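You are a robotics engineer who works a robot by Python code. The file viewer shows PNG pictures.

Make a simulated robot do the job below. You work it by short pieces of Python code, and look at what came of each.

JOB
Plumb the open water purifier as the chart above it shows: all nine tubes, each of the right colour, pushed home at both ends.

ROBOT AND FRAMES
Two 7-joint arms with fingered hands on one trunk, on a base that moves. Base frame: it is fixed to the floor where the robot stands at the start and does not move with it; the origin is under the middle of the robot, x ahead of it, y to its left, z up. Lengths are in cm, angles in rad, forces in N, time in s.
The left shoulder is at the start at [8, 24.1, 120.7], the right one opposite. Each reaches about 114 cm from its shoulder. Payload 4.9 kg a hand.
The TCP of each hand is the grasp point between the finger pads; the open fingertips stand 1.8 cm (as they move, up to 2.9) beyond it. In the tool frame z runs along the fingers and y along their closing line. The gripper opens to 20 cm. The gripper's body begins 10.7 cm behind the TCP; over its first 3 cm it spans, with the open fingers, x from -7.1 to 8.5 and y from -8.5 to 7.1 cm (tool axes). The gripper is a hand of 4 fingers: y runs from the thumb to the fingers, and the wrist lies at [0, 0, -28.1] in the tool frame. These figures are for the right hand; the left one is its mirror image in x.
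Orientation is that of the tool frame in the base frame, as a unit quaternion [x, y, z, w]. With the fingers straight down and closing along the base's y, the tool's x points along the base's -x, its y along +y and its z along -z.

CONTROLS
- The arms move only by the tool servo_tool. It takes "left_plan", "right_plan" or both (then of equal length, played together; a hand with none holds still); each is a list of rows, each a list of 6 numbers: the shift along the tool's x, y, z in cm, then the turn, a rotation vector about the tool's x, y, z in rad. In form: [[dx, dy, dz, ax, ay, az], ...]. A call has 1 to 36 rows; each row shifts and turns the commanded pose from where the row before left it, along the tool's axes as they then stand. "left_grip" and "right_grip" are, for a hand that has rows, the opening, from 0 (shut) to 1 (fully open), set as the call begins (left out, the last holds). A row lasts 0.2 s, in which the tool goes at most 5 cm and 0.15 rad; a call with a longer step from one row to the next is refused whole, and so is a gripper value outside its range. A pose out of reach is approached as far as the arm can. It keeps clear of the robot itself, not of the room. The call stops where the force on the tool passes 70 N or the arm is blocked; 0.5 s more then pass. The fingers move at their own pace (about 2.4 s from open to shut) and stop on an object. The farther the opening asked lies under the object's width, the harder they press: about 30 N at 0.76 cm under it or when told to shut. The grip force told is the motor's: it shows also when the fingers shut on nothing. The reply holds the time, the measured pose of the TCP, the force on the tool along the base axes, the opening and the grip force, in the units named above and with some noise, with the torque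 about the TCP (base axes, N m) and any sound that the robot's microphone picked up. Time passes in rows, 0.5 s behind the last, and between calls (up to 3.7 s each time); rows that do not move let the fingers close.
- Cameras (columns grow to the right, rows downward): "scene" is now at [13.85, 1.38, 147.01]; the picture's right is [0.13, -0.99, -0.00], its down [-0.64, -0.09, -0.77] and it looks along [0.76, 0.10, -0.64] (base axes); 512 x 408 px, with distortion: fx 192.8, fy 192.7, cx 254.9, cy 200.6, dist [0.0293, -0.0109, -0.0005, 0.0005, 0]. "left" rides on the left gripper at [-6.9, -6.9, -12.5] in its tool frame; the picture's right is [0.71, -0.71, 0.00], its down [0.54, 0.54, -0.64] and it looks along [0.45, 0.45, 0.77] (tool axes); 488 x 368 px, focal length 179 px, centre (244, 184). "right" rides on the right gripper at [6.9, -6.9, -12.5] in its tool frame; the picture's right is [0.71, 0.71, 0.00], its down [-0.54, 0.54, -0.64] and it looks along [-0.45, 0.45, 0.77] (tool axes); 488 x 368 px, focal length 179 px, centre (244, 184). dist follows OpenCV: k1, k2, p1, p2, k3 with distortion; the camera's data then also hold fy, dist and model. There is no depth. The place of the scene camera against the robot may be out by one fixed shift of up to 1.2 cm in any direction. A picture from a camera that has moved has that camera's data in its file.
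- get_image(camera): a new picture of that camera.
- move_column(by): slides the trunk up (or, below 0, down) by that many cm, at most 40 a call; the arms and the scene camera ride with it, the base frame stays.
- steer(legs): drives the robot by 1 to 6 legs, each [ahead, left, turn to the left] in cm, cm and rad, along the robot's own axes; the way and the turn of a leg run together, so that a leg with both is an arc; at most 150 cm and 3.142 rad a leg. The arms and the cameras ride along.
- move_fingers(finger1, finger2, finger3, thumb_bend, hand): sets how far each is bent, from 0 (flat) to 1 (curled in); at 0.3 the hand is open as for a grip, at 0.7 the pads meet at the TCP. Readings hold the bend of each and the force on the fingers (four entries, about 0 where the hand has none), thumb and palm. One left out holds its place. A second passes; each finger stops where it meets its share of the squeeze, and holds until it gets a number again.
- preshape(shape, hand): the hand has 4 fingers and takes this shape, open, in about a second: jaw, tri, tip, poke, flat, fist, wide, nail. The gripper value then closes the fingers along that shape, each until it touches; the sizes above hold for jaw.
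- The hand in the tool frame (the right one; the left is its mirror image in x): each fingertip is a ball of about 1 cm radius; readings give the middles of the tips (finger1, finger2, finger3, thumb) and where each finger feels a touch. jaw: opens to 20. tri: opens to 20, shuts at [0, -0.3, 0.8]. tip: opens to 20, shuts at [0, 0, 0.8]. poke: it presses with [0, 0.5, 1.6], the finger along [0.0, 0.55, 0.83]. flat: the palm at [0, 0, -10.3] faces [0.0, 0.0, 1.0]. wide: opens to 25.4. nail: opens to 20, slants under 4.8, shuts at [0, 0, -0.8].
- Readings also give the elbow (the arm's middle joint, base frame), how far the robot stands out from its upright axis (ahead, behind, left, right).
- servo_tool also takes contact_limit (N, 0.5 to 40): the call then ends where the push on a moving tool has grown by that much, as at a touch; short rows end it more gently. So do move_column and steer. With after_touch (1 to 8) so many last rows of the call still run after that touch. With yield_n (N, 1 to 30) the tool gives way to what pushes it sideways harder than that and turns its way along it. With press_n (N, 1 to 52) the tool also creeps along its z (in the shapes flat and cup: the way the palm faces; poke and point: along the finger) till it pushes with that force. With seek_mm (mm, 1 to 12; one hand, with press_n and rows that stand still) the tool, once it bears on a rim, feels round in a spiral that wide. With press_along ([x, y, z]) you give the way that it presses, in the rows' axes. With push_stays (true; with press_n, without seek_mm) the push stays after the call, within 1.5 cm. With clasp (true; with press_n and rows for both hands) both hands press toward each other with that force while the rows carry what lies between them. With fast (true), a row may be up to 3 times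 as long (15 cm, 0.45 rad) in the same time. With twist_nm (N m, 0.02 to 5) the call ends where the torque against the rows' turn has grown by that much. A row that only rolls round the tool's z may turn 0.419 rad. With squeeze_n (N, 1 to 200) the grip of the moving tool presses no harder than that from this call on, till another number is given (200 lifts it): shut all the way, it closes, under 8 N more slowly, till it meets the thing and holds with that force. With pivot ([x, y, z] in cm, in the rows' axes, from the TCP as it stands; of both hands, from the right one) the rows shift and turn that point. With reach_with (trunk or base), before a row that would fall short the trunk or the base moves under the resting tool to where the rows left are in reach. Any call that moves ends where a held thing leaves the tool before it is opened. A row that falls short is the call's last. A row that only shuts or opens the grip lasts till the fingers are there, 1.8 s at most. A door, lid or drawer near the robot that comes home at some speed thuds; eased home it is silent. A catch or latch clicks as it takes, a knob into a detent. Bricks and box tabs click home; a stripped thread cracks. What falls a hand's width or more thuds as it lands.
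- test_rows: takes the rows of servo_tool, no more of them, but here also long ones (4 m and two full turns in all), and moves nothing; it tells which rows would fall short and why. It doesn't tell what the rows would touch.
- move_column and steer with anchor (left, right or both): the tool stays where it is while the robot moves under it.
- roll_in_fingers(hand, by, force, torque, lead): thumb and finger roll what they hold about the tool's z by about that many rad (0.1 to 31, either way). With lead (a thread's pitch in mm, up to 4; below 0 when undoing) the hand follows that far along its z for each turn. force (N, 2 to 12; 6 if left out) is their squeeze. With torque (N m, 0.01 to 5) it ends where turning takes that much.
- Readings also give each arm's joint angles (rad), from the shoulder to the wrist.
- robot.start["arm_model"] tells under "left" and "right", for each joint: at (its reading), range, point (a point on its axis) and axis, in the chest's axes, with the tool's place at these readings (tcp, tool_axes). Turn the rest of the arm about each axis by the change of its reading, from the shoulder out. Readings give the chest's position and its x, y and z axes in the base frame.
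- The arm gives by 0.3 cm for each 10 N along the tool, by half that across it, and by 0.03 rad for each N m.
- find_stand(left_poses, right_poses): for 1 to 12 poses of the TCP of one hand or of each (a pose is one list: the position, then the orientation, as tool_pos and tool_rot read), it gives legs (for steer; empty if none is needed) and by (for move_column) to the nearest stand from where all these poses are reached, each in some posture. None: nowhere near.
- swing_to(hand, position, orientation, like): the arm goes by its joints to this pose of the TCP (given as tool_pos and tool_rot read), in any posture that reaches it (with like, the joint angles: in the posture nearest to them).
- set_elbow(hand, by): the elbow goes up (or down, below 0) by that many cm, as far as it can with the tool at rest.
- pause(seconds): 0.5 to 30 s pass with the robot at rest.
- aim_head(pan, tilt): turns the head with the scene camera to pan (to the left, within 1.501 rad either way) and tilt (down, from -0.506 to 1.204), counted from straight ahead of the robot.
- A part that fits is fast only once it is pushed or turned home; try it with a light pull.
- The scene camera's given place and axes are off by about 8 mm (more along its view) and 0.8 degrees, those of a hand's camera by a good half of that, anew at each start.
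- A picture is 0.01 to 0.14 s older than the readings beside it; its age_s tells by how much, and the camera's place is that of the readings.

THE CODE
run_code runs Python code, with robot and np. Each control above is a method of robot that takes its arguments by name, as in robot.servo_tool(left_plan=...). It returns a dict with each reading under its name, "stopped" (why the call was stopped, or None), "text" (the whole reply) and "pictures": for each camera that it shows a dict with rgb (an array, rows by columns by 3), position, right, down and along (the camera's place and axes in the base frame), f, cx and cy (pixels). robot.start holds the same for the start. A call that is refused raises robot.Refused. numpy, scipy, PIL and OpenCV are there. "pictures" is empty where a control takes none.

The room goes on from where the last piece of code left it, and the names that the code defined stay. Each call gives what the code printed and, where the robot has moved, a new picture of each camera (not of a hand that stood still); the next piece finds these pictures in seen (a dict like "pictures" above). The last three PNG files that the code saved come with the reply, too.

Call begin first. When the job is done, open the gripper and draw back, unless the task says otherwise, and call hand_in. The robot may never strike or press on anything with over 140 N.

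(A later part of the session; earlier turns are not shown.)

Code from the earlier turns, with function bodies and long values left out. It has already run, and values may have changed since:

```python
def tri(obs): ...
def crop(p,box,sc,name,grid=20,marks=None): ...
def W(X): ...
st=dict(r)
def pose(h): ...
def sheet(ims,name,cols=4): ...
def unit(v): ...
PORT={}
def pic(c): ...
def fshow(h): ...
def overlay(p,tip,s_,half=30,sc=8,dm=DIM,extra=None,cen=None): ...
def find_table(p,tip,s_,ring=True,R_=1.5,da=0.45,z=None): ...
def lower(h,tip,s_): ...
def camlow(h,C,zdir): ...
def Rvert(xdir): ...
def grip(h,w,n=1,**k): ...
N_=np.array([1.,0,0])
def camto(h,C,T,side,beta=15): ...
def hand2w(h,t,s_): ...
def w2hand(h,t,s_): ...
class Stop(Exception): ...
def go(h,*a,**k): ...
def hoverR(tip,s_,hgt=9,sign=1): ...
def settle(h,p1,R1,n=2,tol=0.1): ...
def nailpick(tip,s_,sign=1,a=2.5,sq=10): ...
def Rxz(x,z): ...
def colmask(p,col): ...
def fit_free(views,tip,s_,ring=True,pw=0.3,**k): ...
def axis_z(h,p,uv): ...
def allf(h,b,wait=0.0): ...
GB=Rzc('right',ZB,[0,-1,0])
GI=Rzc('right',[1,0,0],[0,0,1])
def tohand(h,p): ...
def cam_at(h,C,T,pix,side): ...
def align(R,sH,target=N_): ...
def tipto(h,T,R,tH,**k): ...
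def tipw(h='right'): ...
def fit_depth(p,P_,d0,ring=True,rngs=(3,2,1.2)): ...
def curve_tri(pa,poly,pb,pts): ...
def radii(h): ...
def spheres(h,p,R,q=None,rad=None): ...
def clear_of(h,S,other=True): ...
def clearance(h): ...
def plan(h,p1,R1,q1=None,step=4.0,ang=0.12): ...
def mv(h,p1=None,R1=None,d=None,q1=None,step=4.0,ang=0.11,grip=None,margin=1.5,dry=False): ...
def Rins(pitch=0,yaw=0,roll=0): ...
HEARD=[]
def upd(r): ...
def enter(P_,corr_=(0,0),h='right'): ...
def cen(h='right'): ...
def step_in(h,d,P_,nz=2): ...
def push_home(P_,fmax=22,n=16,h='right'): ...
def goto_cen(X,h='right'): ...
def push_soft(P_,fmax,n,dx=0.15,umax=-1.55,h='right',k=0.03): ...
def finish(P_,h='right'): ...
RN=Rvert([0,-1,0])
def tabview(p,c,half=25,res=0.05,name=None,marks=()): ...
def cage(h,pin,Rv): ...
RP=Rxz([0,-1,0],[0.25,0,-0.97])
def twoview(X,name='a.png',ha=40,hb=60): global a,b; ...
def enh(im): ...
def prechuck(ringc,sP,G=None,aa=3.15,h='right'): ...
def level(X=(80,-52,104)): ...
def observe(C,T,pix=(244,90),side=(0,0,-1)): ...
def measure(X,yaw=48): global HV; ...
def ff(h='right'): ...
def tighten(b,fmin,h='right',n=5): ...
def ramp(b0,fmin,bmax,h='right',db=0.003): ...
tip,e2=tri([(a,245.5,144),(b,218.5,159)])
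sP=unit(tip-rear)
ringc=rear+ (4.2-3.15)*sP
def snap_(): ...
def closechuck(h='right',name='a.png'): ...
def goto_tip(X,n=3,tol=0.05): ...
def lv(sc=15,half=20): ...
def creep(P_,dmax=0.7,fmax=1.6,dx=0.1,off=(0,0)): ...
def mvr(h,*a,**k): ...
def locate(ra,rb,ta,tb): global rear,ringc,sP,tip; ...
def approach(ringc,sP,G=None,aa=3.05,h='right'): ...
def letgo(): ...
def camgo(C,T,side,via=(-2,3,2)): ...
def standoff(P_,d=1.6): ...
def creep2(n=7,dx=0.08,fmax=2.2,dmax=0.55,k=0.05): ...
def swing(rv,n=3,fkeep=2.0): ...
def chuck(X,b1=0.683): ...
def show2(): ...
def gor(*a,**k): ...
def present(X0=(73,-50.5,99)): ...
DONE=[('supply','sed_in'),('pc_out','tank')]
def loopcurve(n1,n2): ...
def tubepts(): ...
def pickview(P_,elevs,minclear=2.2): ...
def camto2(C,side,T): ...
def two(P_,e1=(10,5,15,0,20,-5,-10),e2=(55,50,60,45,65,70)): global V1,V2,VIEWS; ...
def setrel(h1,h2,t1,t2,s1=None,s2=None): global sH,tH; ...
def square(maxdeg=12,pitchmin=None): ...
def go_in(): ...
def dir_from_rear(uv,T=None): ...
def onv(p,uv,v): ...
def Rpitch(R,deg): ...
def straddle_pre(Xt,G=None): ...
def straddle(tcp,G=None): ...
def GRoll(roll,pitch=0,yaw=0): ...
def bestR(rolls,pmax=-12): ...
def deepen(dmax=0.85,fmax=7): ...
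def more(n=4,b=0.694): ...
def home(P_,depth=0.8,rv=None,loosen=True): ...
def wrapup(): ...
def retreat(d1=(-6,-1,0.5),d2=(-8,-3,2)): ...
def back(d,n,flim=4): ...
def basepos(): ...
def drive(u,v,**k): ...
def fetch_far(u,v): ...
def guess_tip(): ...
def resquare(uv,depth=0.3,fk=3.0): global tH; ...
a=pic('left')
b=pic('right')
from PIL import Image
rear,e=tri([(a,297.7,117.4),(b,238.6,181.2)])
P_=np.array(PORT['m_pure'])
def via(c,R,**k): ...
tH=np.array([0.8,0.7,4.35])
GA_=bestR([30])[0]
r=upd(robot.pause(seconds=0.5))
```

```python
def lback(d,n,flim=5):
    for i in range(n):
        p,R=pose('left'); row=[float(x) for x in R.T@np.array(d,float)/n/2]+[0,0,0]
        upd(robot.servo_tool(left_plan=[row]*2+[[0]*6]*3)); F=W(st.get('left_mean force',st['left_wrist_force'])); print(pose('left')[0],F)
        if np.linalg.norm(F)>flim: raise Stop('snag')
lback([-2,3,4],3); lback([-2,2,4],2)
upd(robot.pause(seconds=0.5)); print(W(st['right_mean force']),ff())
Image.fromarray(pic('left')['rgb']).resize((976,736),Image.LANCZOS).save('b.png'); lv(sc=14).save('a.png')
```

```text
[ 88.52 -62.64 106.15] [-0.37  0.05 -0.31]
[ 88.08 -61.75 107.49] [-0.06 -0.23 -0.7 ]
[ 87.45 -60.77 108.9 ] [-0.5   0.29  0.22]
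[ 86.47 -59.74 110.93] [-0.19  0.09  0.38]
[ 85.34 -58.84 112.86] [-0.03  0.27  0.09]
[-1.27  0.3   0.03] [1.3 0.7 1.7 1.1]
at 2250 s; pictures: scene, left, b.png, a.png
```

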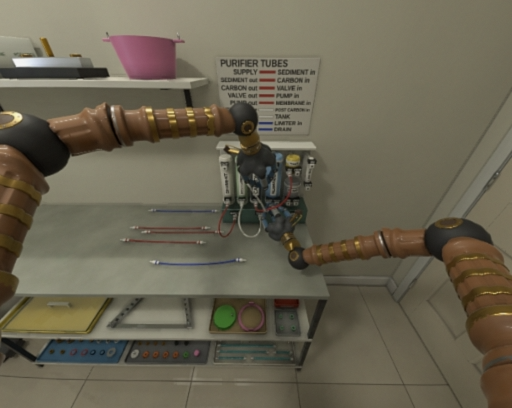

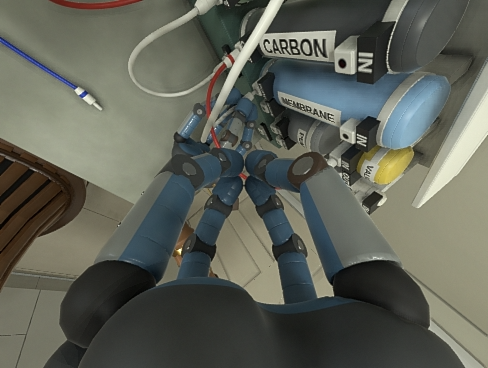

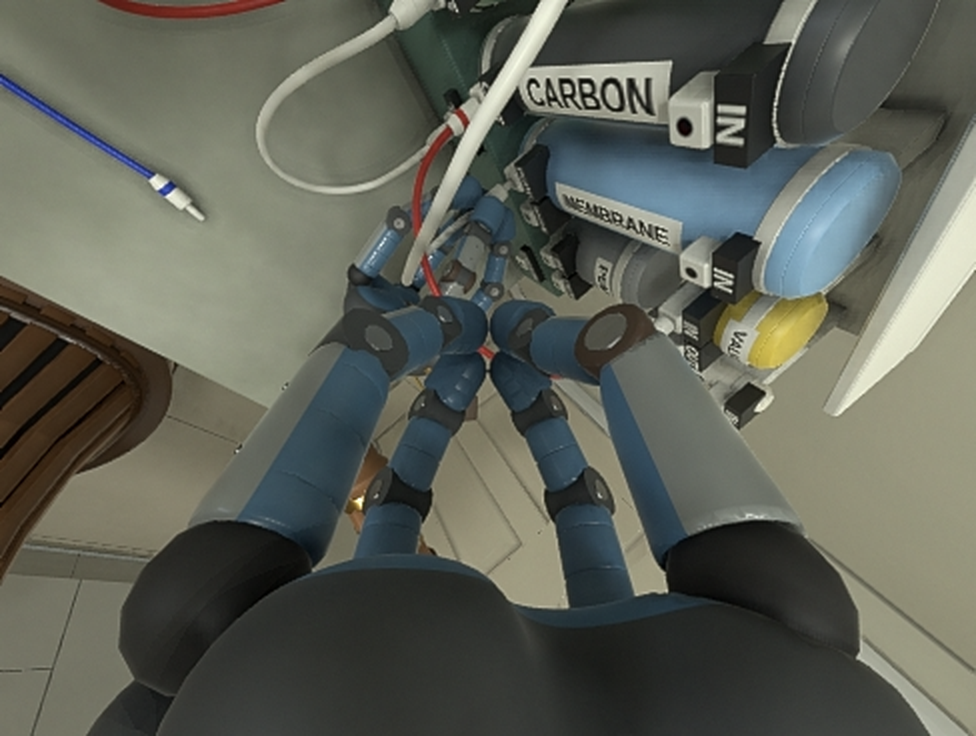

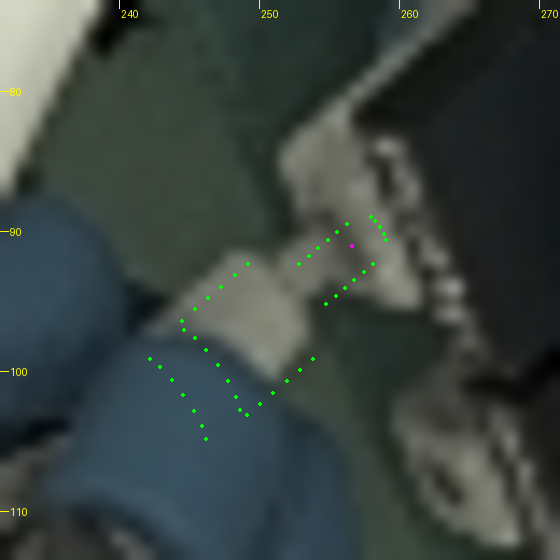

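```python
def tighten(bs=(0.692,0.70)):
    HEARD.clear(); ims=[]
    for b_ in bs:
        allf('right',b_,0.5); print(b_,ff(),radii('right'),W(st['right_mean force']),tipw()-P_); ims.append(snap_())
    ims.append(lv(sc=10)); return ims
ims=tighten()
if ff().min()>3:
    d,F=creep2(8,dx=0.12,fmax=9,dmax=9,k=0.04); print(HEARD,cen()-P_); ims.append(lv(sc=10))
sheet(ims,'a.png',4)
```

```text
0.692 [ 5.5 10.9  6.  10.9] [1.15 1.48 1.59 1.16] [-1.59 -1.41 -0.82] [ 0.48 -0.1  -0.09]
0.7 [ 8.1 11.5  7.3 12.3] [1.32 1.6  1.46 1.07] [-2.17  0.06  0.41] [ 0.43 -0.06 -0.06]
[ 0.52 -0.11 -0.02] [-3.65 -0.99  0.63] [ 7.1  8.2  6.7 10.7]
[ 0.53 -0.12  0.03] [-5.13 -0.13  1.09] [ 9.1 11.   8.  12.1]
[ 0.55 -0.14  0.03] [-7.47  0.3   0.75] [ 9.3 11.2  8.4 12.5]
[ 0.61 -0.07  0.16] [-6.73 -0.54  0.27] [12.  14.4  9.7 11. ]
[ 0.67 -0.02  0.14] [-8.6  -0.5   0.92] [ 9.1 12.1  8.3 12.6]
[ 0.89 -0.08 -0.  ] [-7.68 -0.58  0.73] [11.2 10.  10.3  8.8]
[ 0.91 -0.08  0.06] [-9.55 -0.3   0.18] [10.8 13.4 10.1  9.1]
[] [-2.78 -0.13  0.05]
at 2261 s; pictures: scene, right, a.png
```

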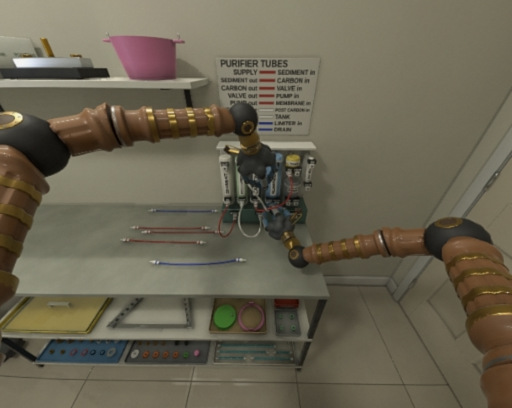

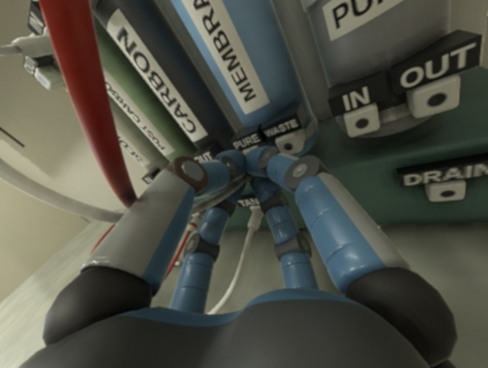

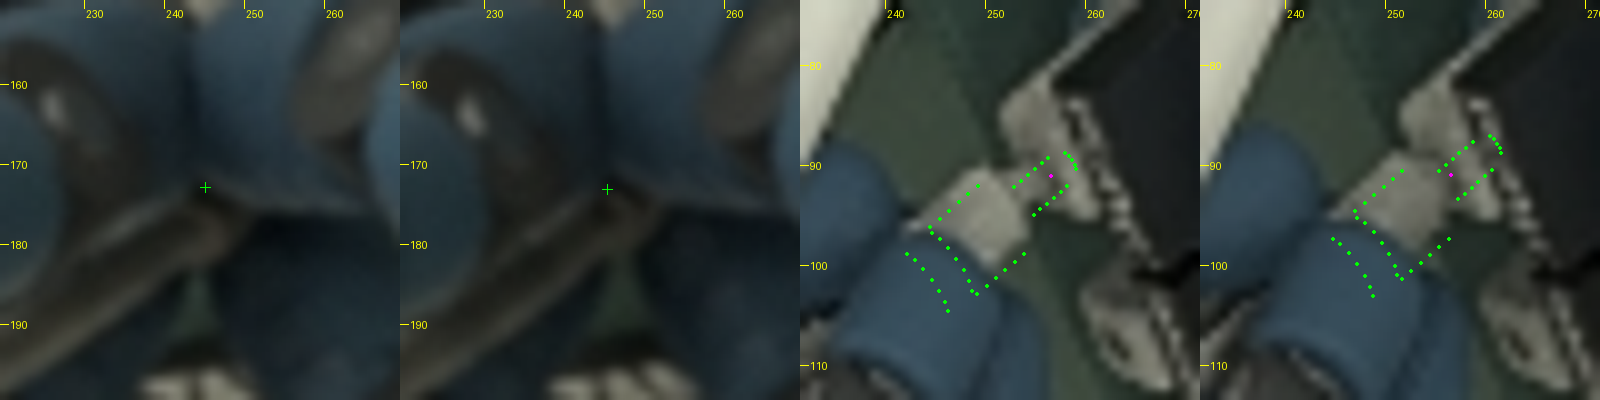

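```python
F=push_soft(P_,20,10,dx=0.15,umax=-2.0); print(HEARD)
sheet([lv(sc=12),snap_()],'a.png',2)
if HEARD: print(wrapup())
```

```text
[-2.66  0.03  0.13] [-10.67  -1.14   0.16] [12.0, 14.0, 10.6, 12.2]
[-2.55 -0.22  0.11] [-11.44  -0.91   1.16] [12.1, 13.7, 10.7, 12.8]
heard snap
[-2.38 -0.08  0.18] [-12.65  -0.15   0.73] [11.4, 14.0, 11.2, 12.5]
['snap']
[-2.37 -0.1   0.18] [-14.77   0.6    1.28] [11.7, 13.9, 11.5, 13.5]
[-2.39 -0.1   0.18] [-8.68  0.66  1.4 ] [10.8, 13.2, 10.7, 12.1]
[-2.44 -0.12  0.2 ] [-1.65  2.05  0.97] [9.6, 12.4, 9.7, 10.2]
[-2.44 -0.24  0.03] [1.75 2.03 0.63] [9.1, 12.4, 9.0, 9.7]
[-2.49 -0.25  0.05] [4.28 2.29 0.59] [8.4, 12.2, 8.1, 9.0]
pull 4.275325959261821 moved -0.11928151502785056
held True
fit (np.float64(14.790695545285248), np.float64(1.3000000000000005))
True
at 2272 s; pictures: scene, right, a.png, b.png
```

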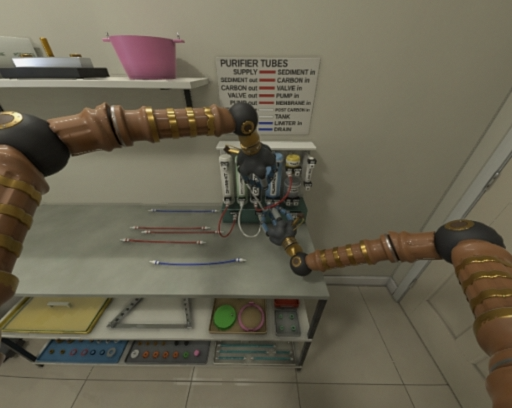

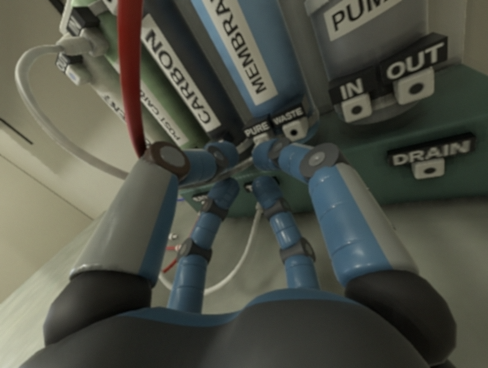

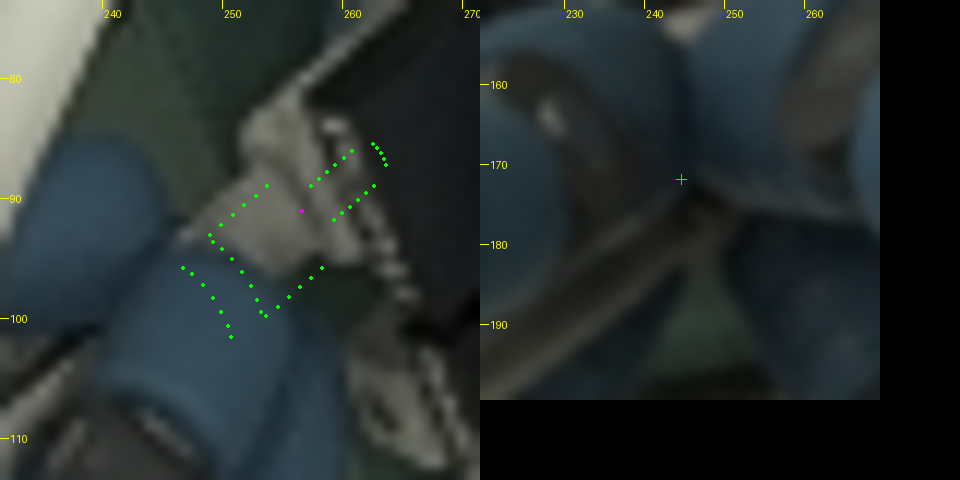

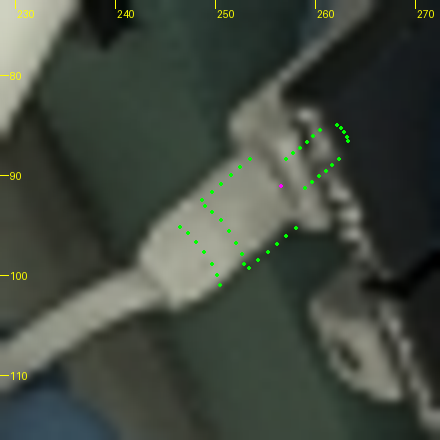

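```python
DONE.append(('pc_in','m_pure'))
lback([-4,4,5],2)
grip('right',4.5,3); back([-5,-2,0],5); back([-6,-3,0.5],4)
P_=np.array(PORT['pc_in']); c1=pickview(P_,(45,50,40,55)); V1=camto2(*c1,P_+[-1,0,0]); print(W(st['left_mean force']))
overlay(V1,P_+[1.4,0,0],N_,extra=[P_],cen=P_+[-1.3,0,0],half=22,sc=10).save('a.png')
```

```text
[ 83.34 -56.86 115.07] [-0.1   0.17  0.34]
[ 81.36 -54.9  117.72] [-0.41  0.8   0.04]
view (45, 20, 26, 0.4, np.float64(0.5)) [ 90.96 -46.93 124.24]
[-0.02 -0.09 -0.23]
at 2289 s; pictures: scene, right, left, a.png
```

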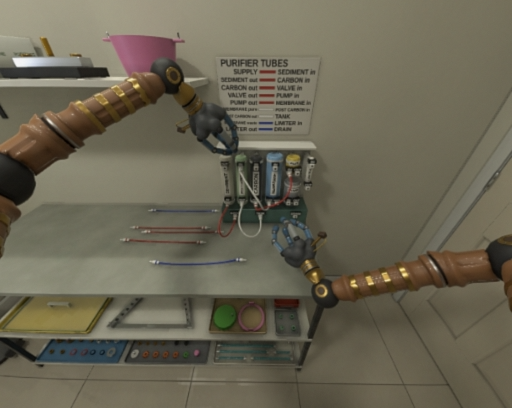

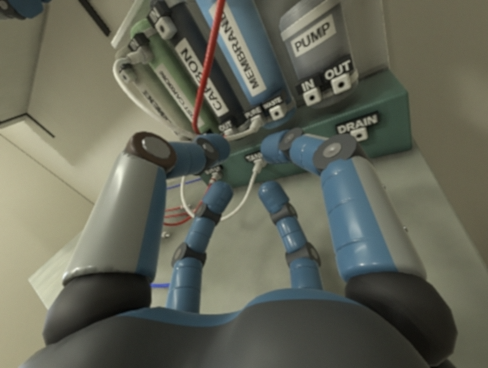

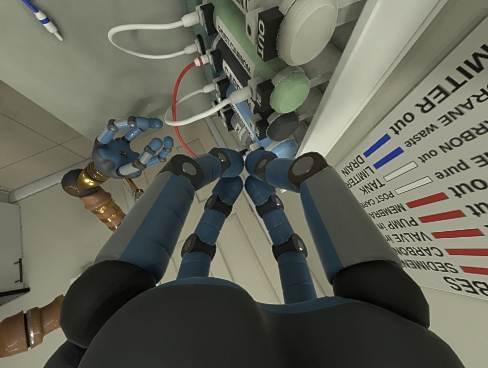

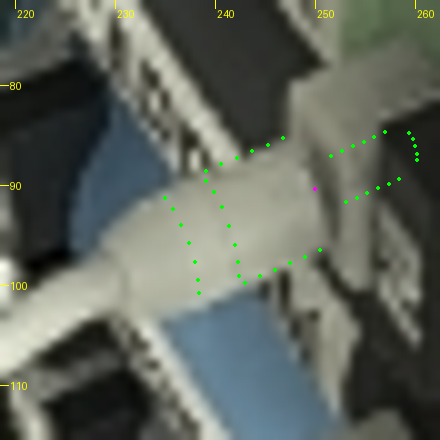

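```python
mvr('left',d=[-8,8,2]); mvr('right',[72,-72,100],GI); mvr('right',[68,-76,102],GB); mvr('right',[66,-84,102],GB)
mvr('left',[74,-26,112],RN); mvr('left',[72.3,-22,102],RN)
upd(robot.preshape(shape='nail',hand='left')); grip('left',2.2,3)
tabview(pic('left'),[72.3,-22],name='a.png',marks=[(72.3,-22)]); print(RN,RP)
```

```text
[[ 0. -1.  0.]
 [-1. -0.  0.]
 [ 0. -0. -1.]] [[ 0.   -0.97  0.25]
 [-1.   -0.    0.  ]
 [ 0.   -0.25 -0.97]]
at 2307 s; pictures: scene, right, left, a.png
```

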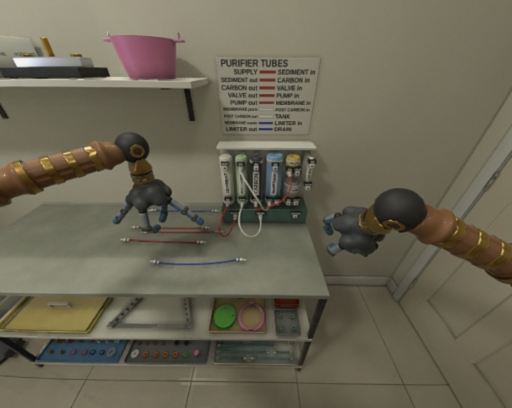

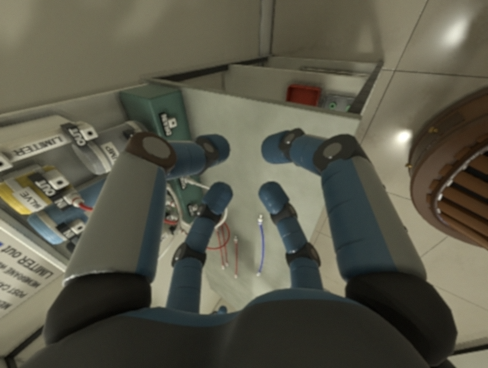

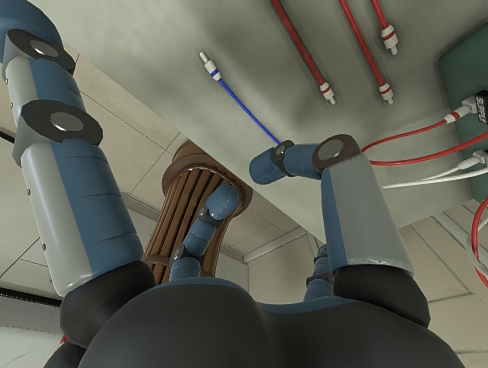

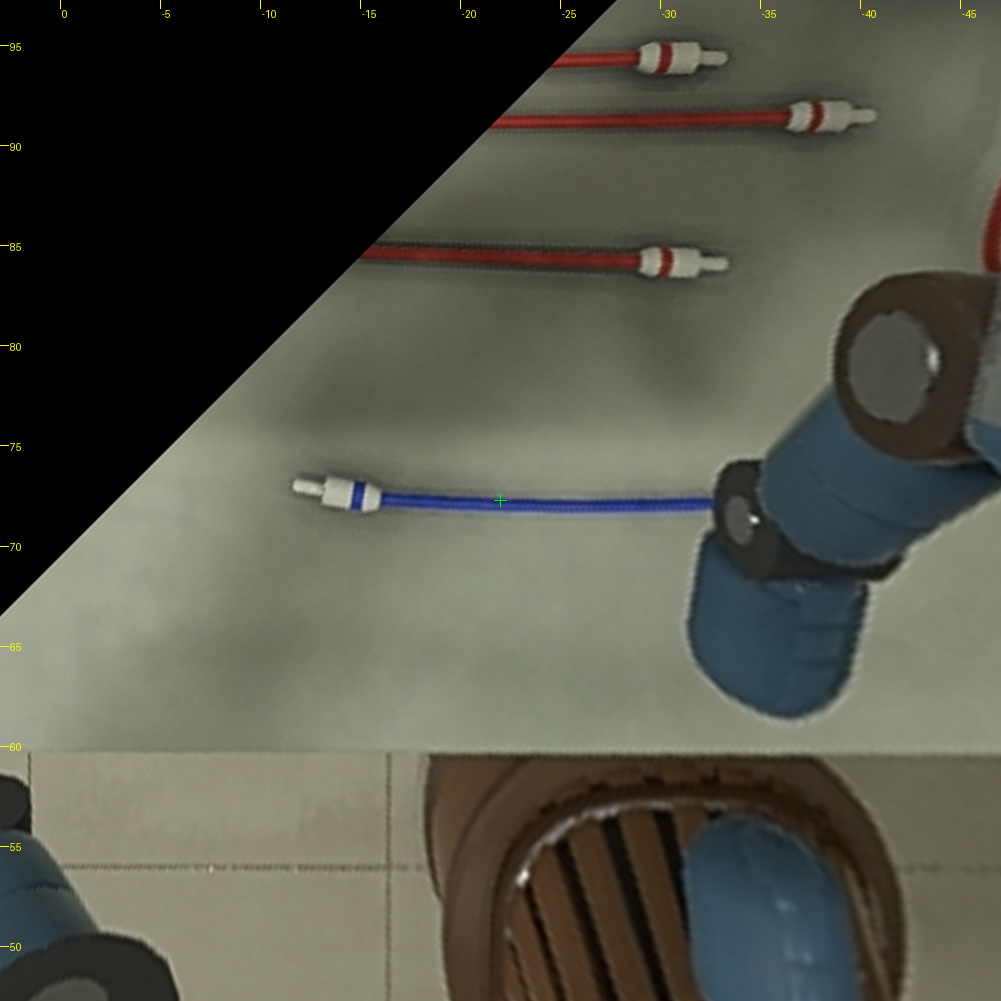

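```python
cage('left',[72.1,-21.8],RN); i0=crop(pic('left'),(120,60,370,260),2,None,grid=40)
mvr('left',[72.1,-26,98],RN,step=2); i1=crop(pic('left'),(120,60,370,260),2,None,grid=40)
sheet([i0,i1],'b.png',2)
present(); twoview([72.8,-50,97.5],ha=25,hb=35)
```

```text
[ 71.96 -21.75  80.24]
[0.0, 0.71, 0.0, 0.6] [[-14.51, 0.05, -1.28], [-0.08, 2.08, -0.74], [14.53, 0.03, -1.28], [-0.03, -2.05, -0.8]] [0.0, 1.5, 0.0, 0.0, 1.3, 0.1] 2.2 {'left_touch': [None, [-0.08, 1.95, 0.11], None, [0.02, -2.07, 0.12]]}
[ 72.03 -21.82  80.33]
[0.11, 0.74, 0.0, 0.66] [[-13.71, -0.01, -0.58], [0.0, 1.1, -0.53], [14.07, -0.01, -1.01], [-0.02, -0.78, -0.6]] [0.7, 0.1, 0.0, 0.0, 1.0, 0.1] 0.0 {'left_touch': [[-13.7, 0.05, 0.3], None, None, [-0.17, -0.16, 0.21]]}
[0.26, 0.74, 0.26, 0.66] [[-11.62, 0.02, 0.7], [0.0, 1.1, -0.53], [11.52, 0.01, 0.63], [-0.02, -0.78, -0.6]] [0.1, 0.1, 0.1, 0.0, 0.1, 0.0] 0.0 {}
at 2332 s; pictures: scene, right, left, b.png, a.png
```

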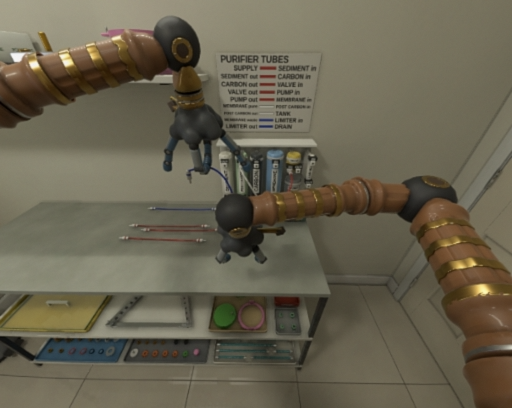

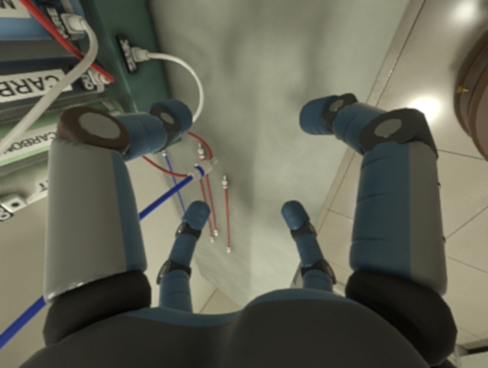

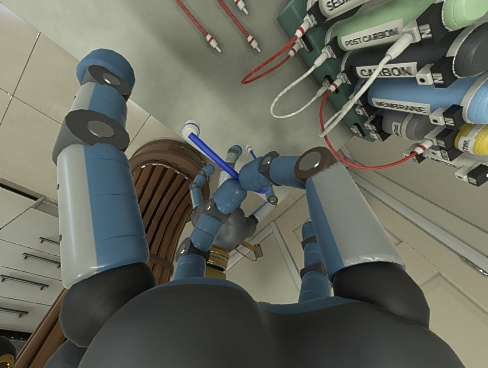

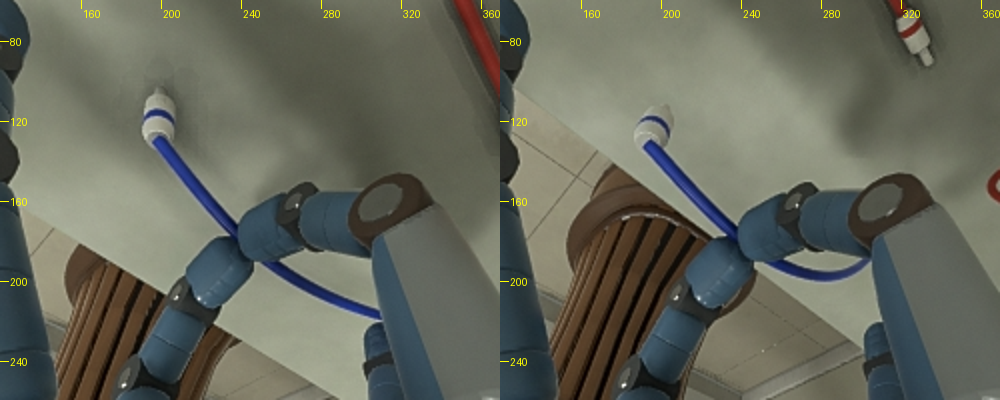

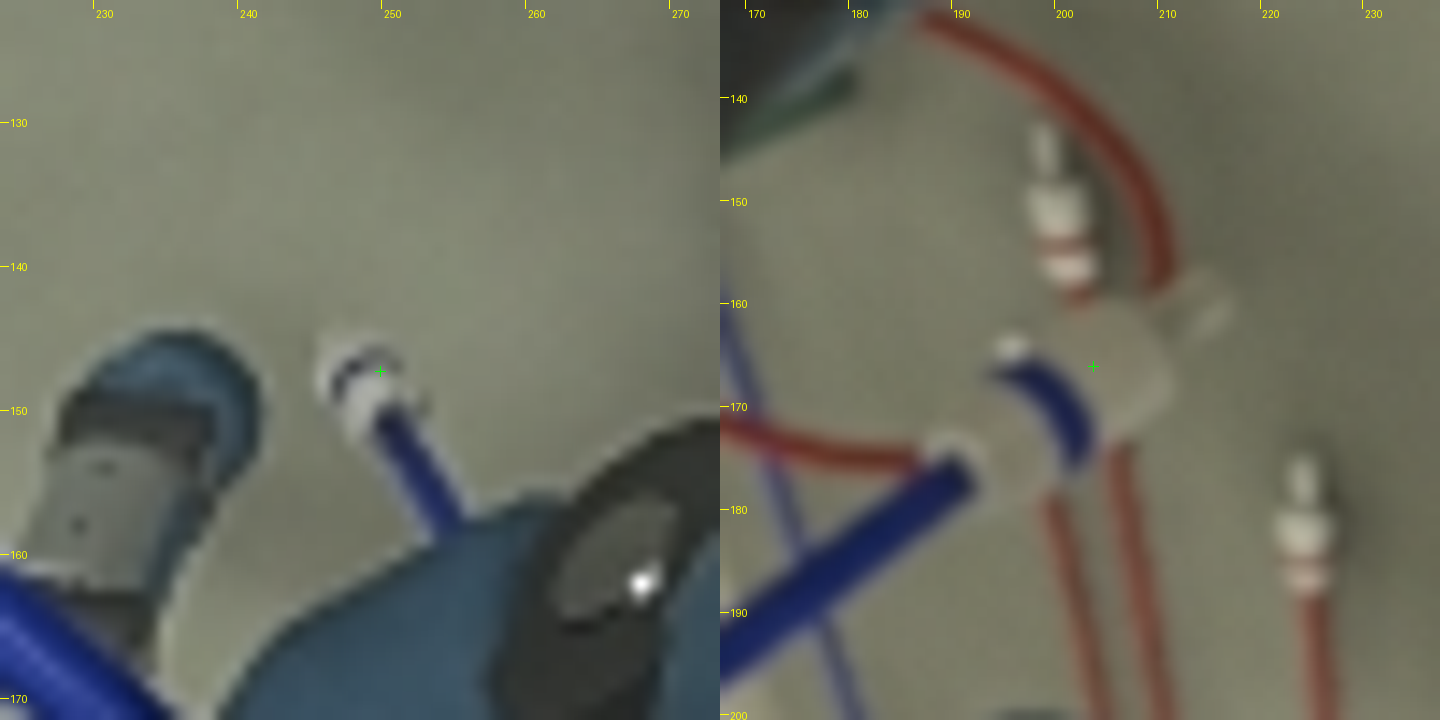

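```python
locate((250.4,150.8),(190.2,176.5),(247.6,145.3),(215.5,159.3))
if abs(np.linalg.norm(rear-tip)-4.2)<0.5: approach(ringc,sP,aa=3.25)
```

```text
[ 72.62 -49.87  99.71] [array([ 0.7, -0.1]), array([1.1, 0.9])] [ 72.6  -49.97  95.6 ] [array([ 0.1, -0. ]), array([0.1, 0.1])] 4.112888215696589
[-0.   -0.02 -1.  ] [ 72.61 -49.9   98.66]
[ 72.61 -49.81  98.75]
at 2338 s; pictures: scene, right, b.png, a.png
```

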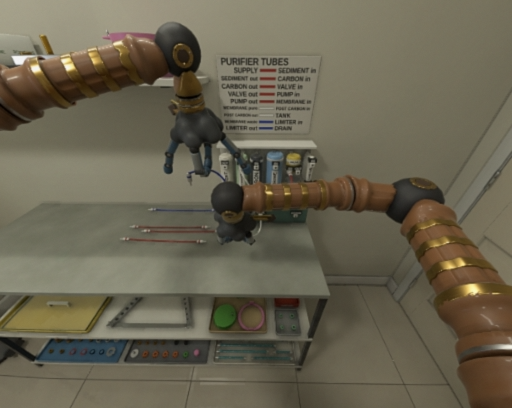

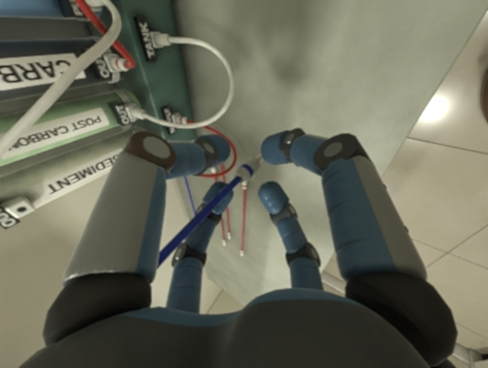

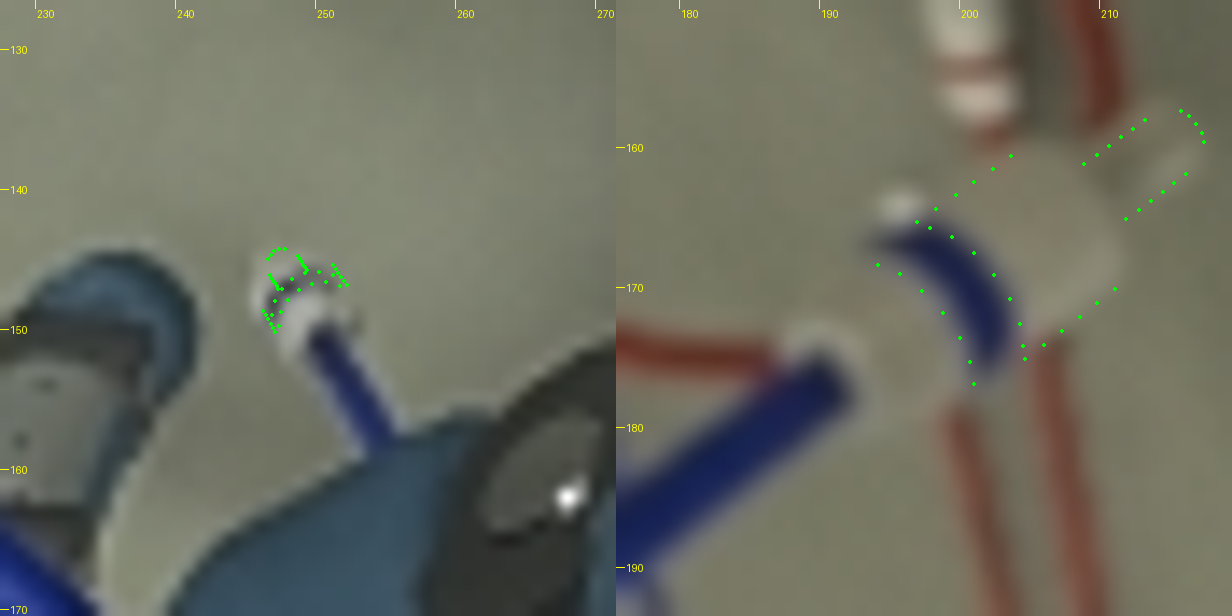

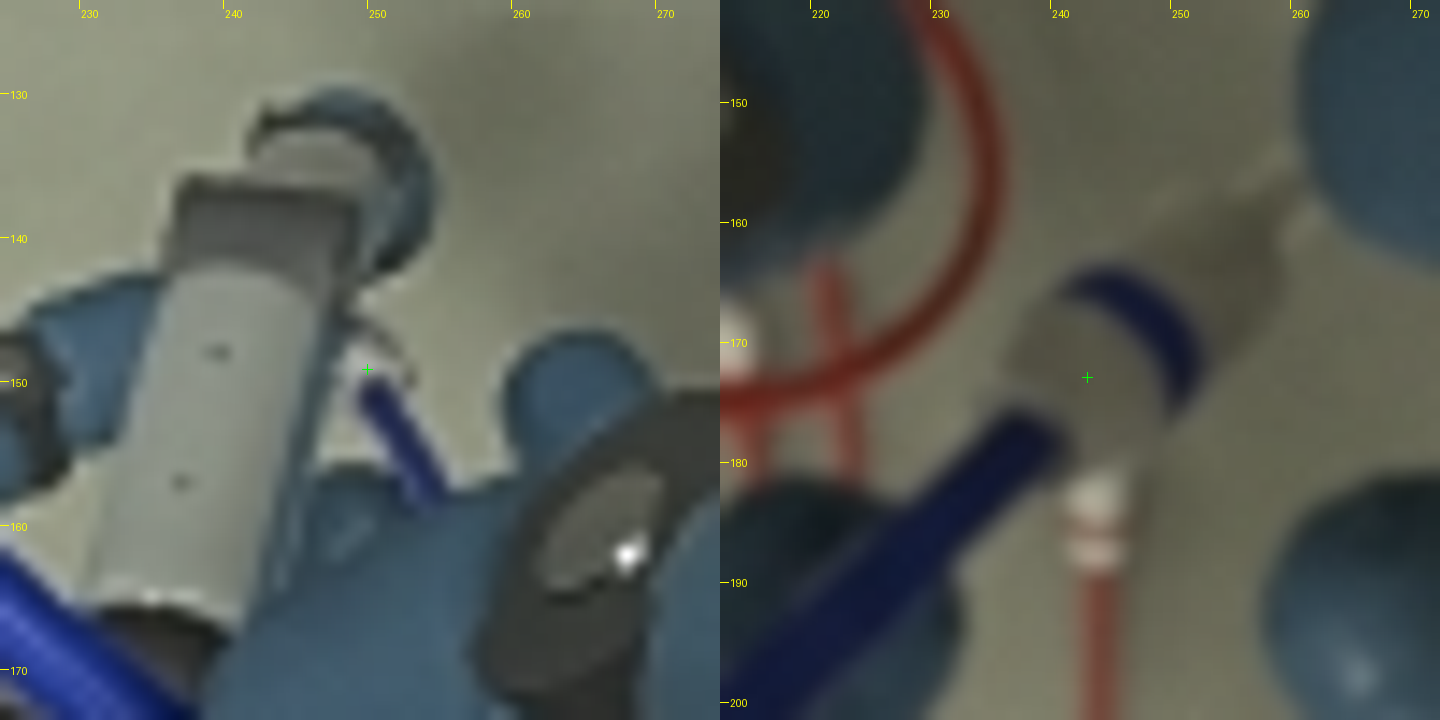

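```python
rear,e=tri([(a,250.3,150.8),(b,237.7,178.3)]); print(rear,e,rear+1.0*sP-cen())
chuck(cen())
```

```text
[ 72.53 -49.79  99.66] [array([ 0.3, -0.1]), array([0.6, 0.4])] [-0.08 -0.   -0.08]
[5.  3.5 4.7 4.5] [1.47 1.46 1.47 1.68] [[0.77, -0.14, 1.15], [-0.1, 0.72, 0.94], [-0.84, 0.02, 0.79], [-0.03, -0.8, 0.85]]
[5.  3.5 4.7 4.5] [1.47 1.46 1.47 1.68] [[0.74, -0.12, 1.16], [-0.02, 0.73, 0.88], [-0.79, -0.02, 0.82], [0.0, -0.8, 0.79]]
at 2345 s; pictures: scene, right, a.png
```

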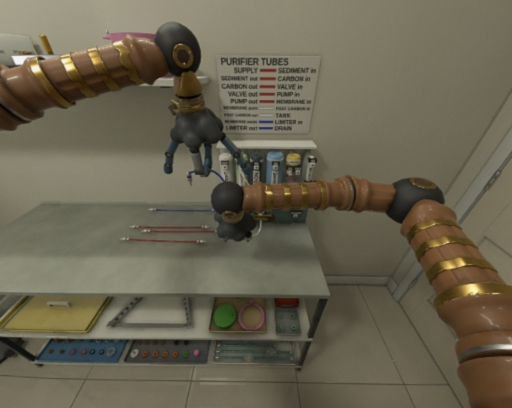

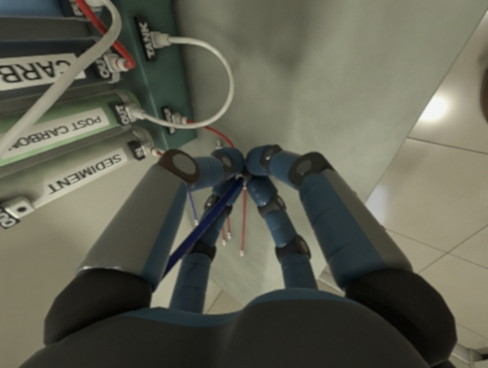

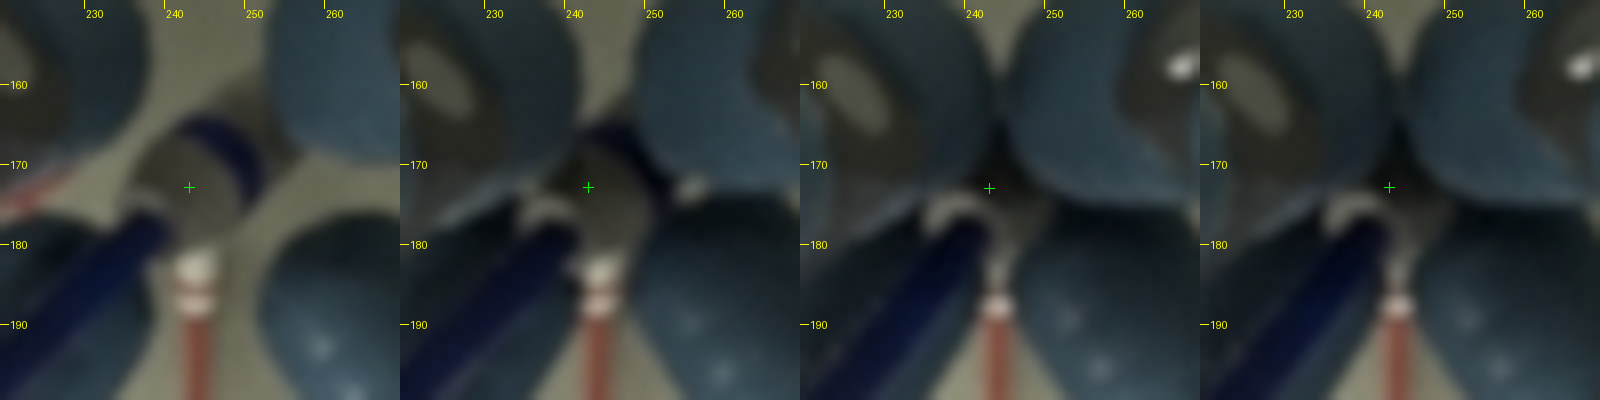

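```python
def letgo2(vr=-62):
    mvr('right',[71,vr,99],GB,step=1.5); mvr('left',[74,vr+21,108],RN,step=2); fshow('right')
    mvr('left',[73,vr+25,88],RN,step=1.5); fshow('right'); i0=crop(pic('scene'),(130,160,330,310),3,None,grid=20)
    grip('left',3.5,3); mvr('left',d=[0,2,8],step=1.5); mvr('left',[74,-30,112],RN,step=2.5)
    upd(robot.preshape(shape='jaw',hand='left')); grip('left',1.0,4); fshow('right')
    sheet([i0,crop(pic('scene'),(130,160,330,310),3,None,grid=20),snap_()],'a.png',3)
letgo2()
```

```text
STOPPED: stopped in row 9 (right hand): the held thing left the tool; the commanded pose is now the measured one
[0.68, 0.68, 0.68, 0.68] [[1.54, 0.01, 0.8], [-0.07, 1.44, 0.8], [-1.49, 0.01, 0.8], [0.01, -1.53, 0.77]] [0.0, 0.0, 0.0, 0.0, 0.1, 0.0] 0.63 {}
[0.68, 0.68, 0.68, 0.68] [[1.54, 0.01, 0.8], [-0.07, 1.44, 0.8], [-1.49, 0.01, 0.8], [0.01, -1.53, 0.77]] [0.0, 0.1, 0.0, 0.1, 0.0, 0.1] 0.63 {}
[0.68, 0.68, 0.68, 0.68] [[1.54, 0.01, 0.8], [-0.07, 1.44, 0.8], [-1.49, 0.01, 0.8], [0.01, -1.53, 0.77]] [0.0, 0.0, 0.0, 0.0, 0.0, 0.0] 0.63 {}
at 2366 s; pictures: scene, right, left, a.png
```

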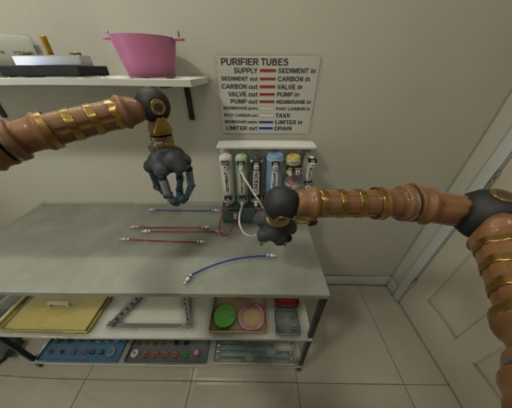

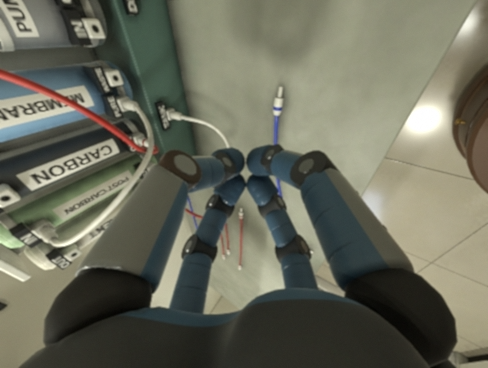

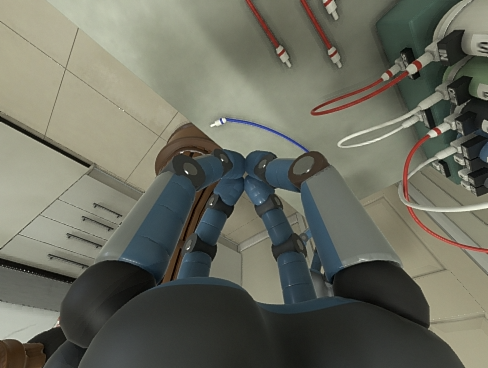

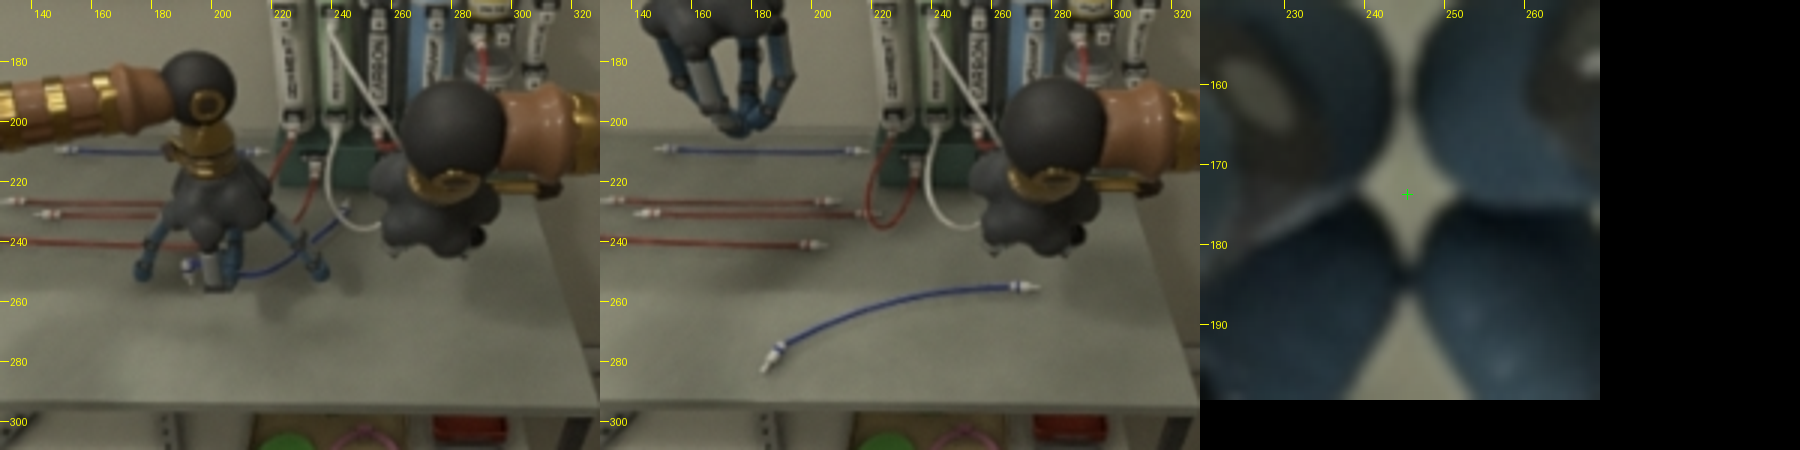

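```python
mvr('right',[66,-84,102],GB,grip=4.5)
mvr('left',[70,-35,104],RN)
upd(robot.preshape(shape='nail',hand='left')); grip('left',2.2,3)
tabview(pic('left'),[70,-38],name='a.png'); tabview(pic('scene'),[70,-45],name='b.png')
```

```text
at 2375 s; pictures: scene, right, left, a.png, b.png
```

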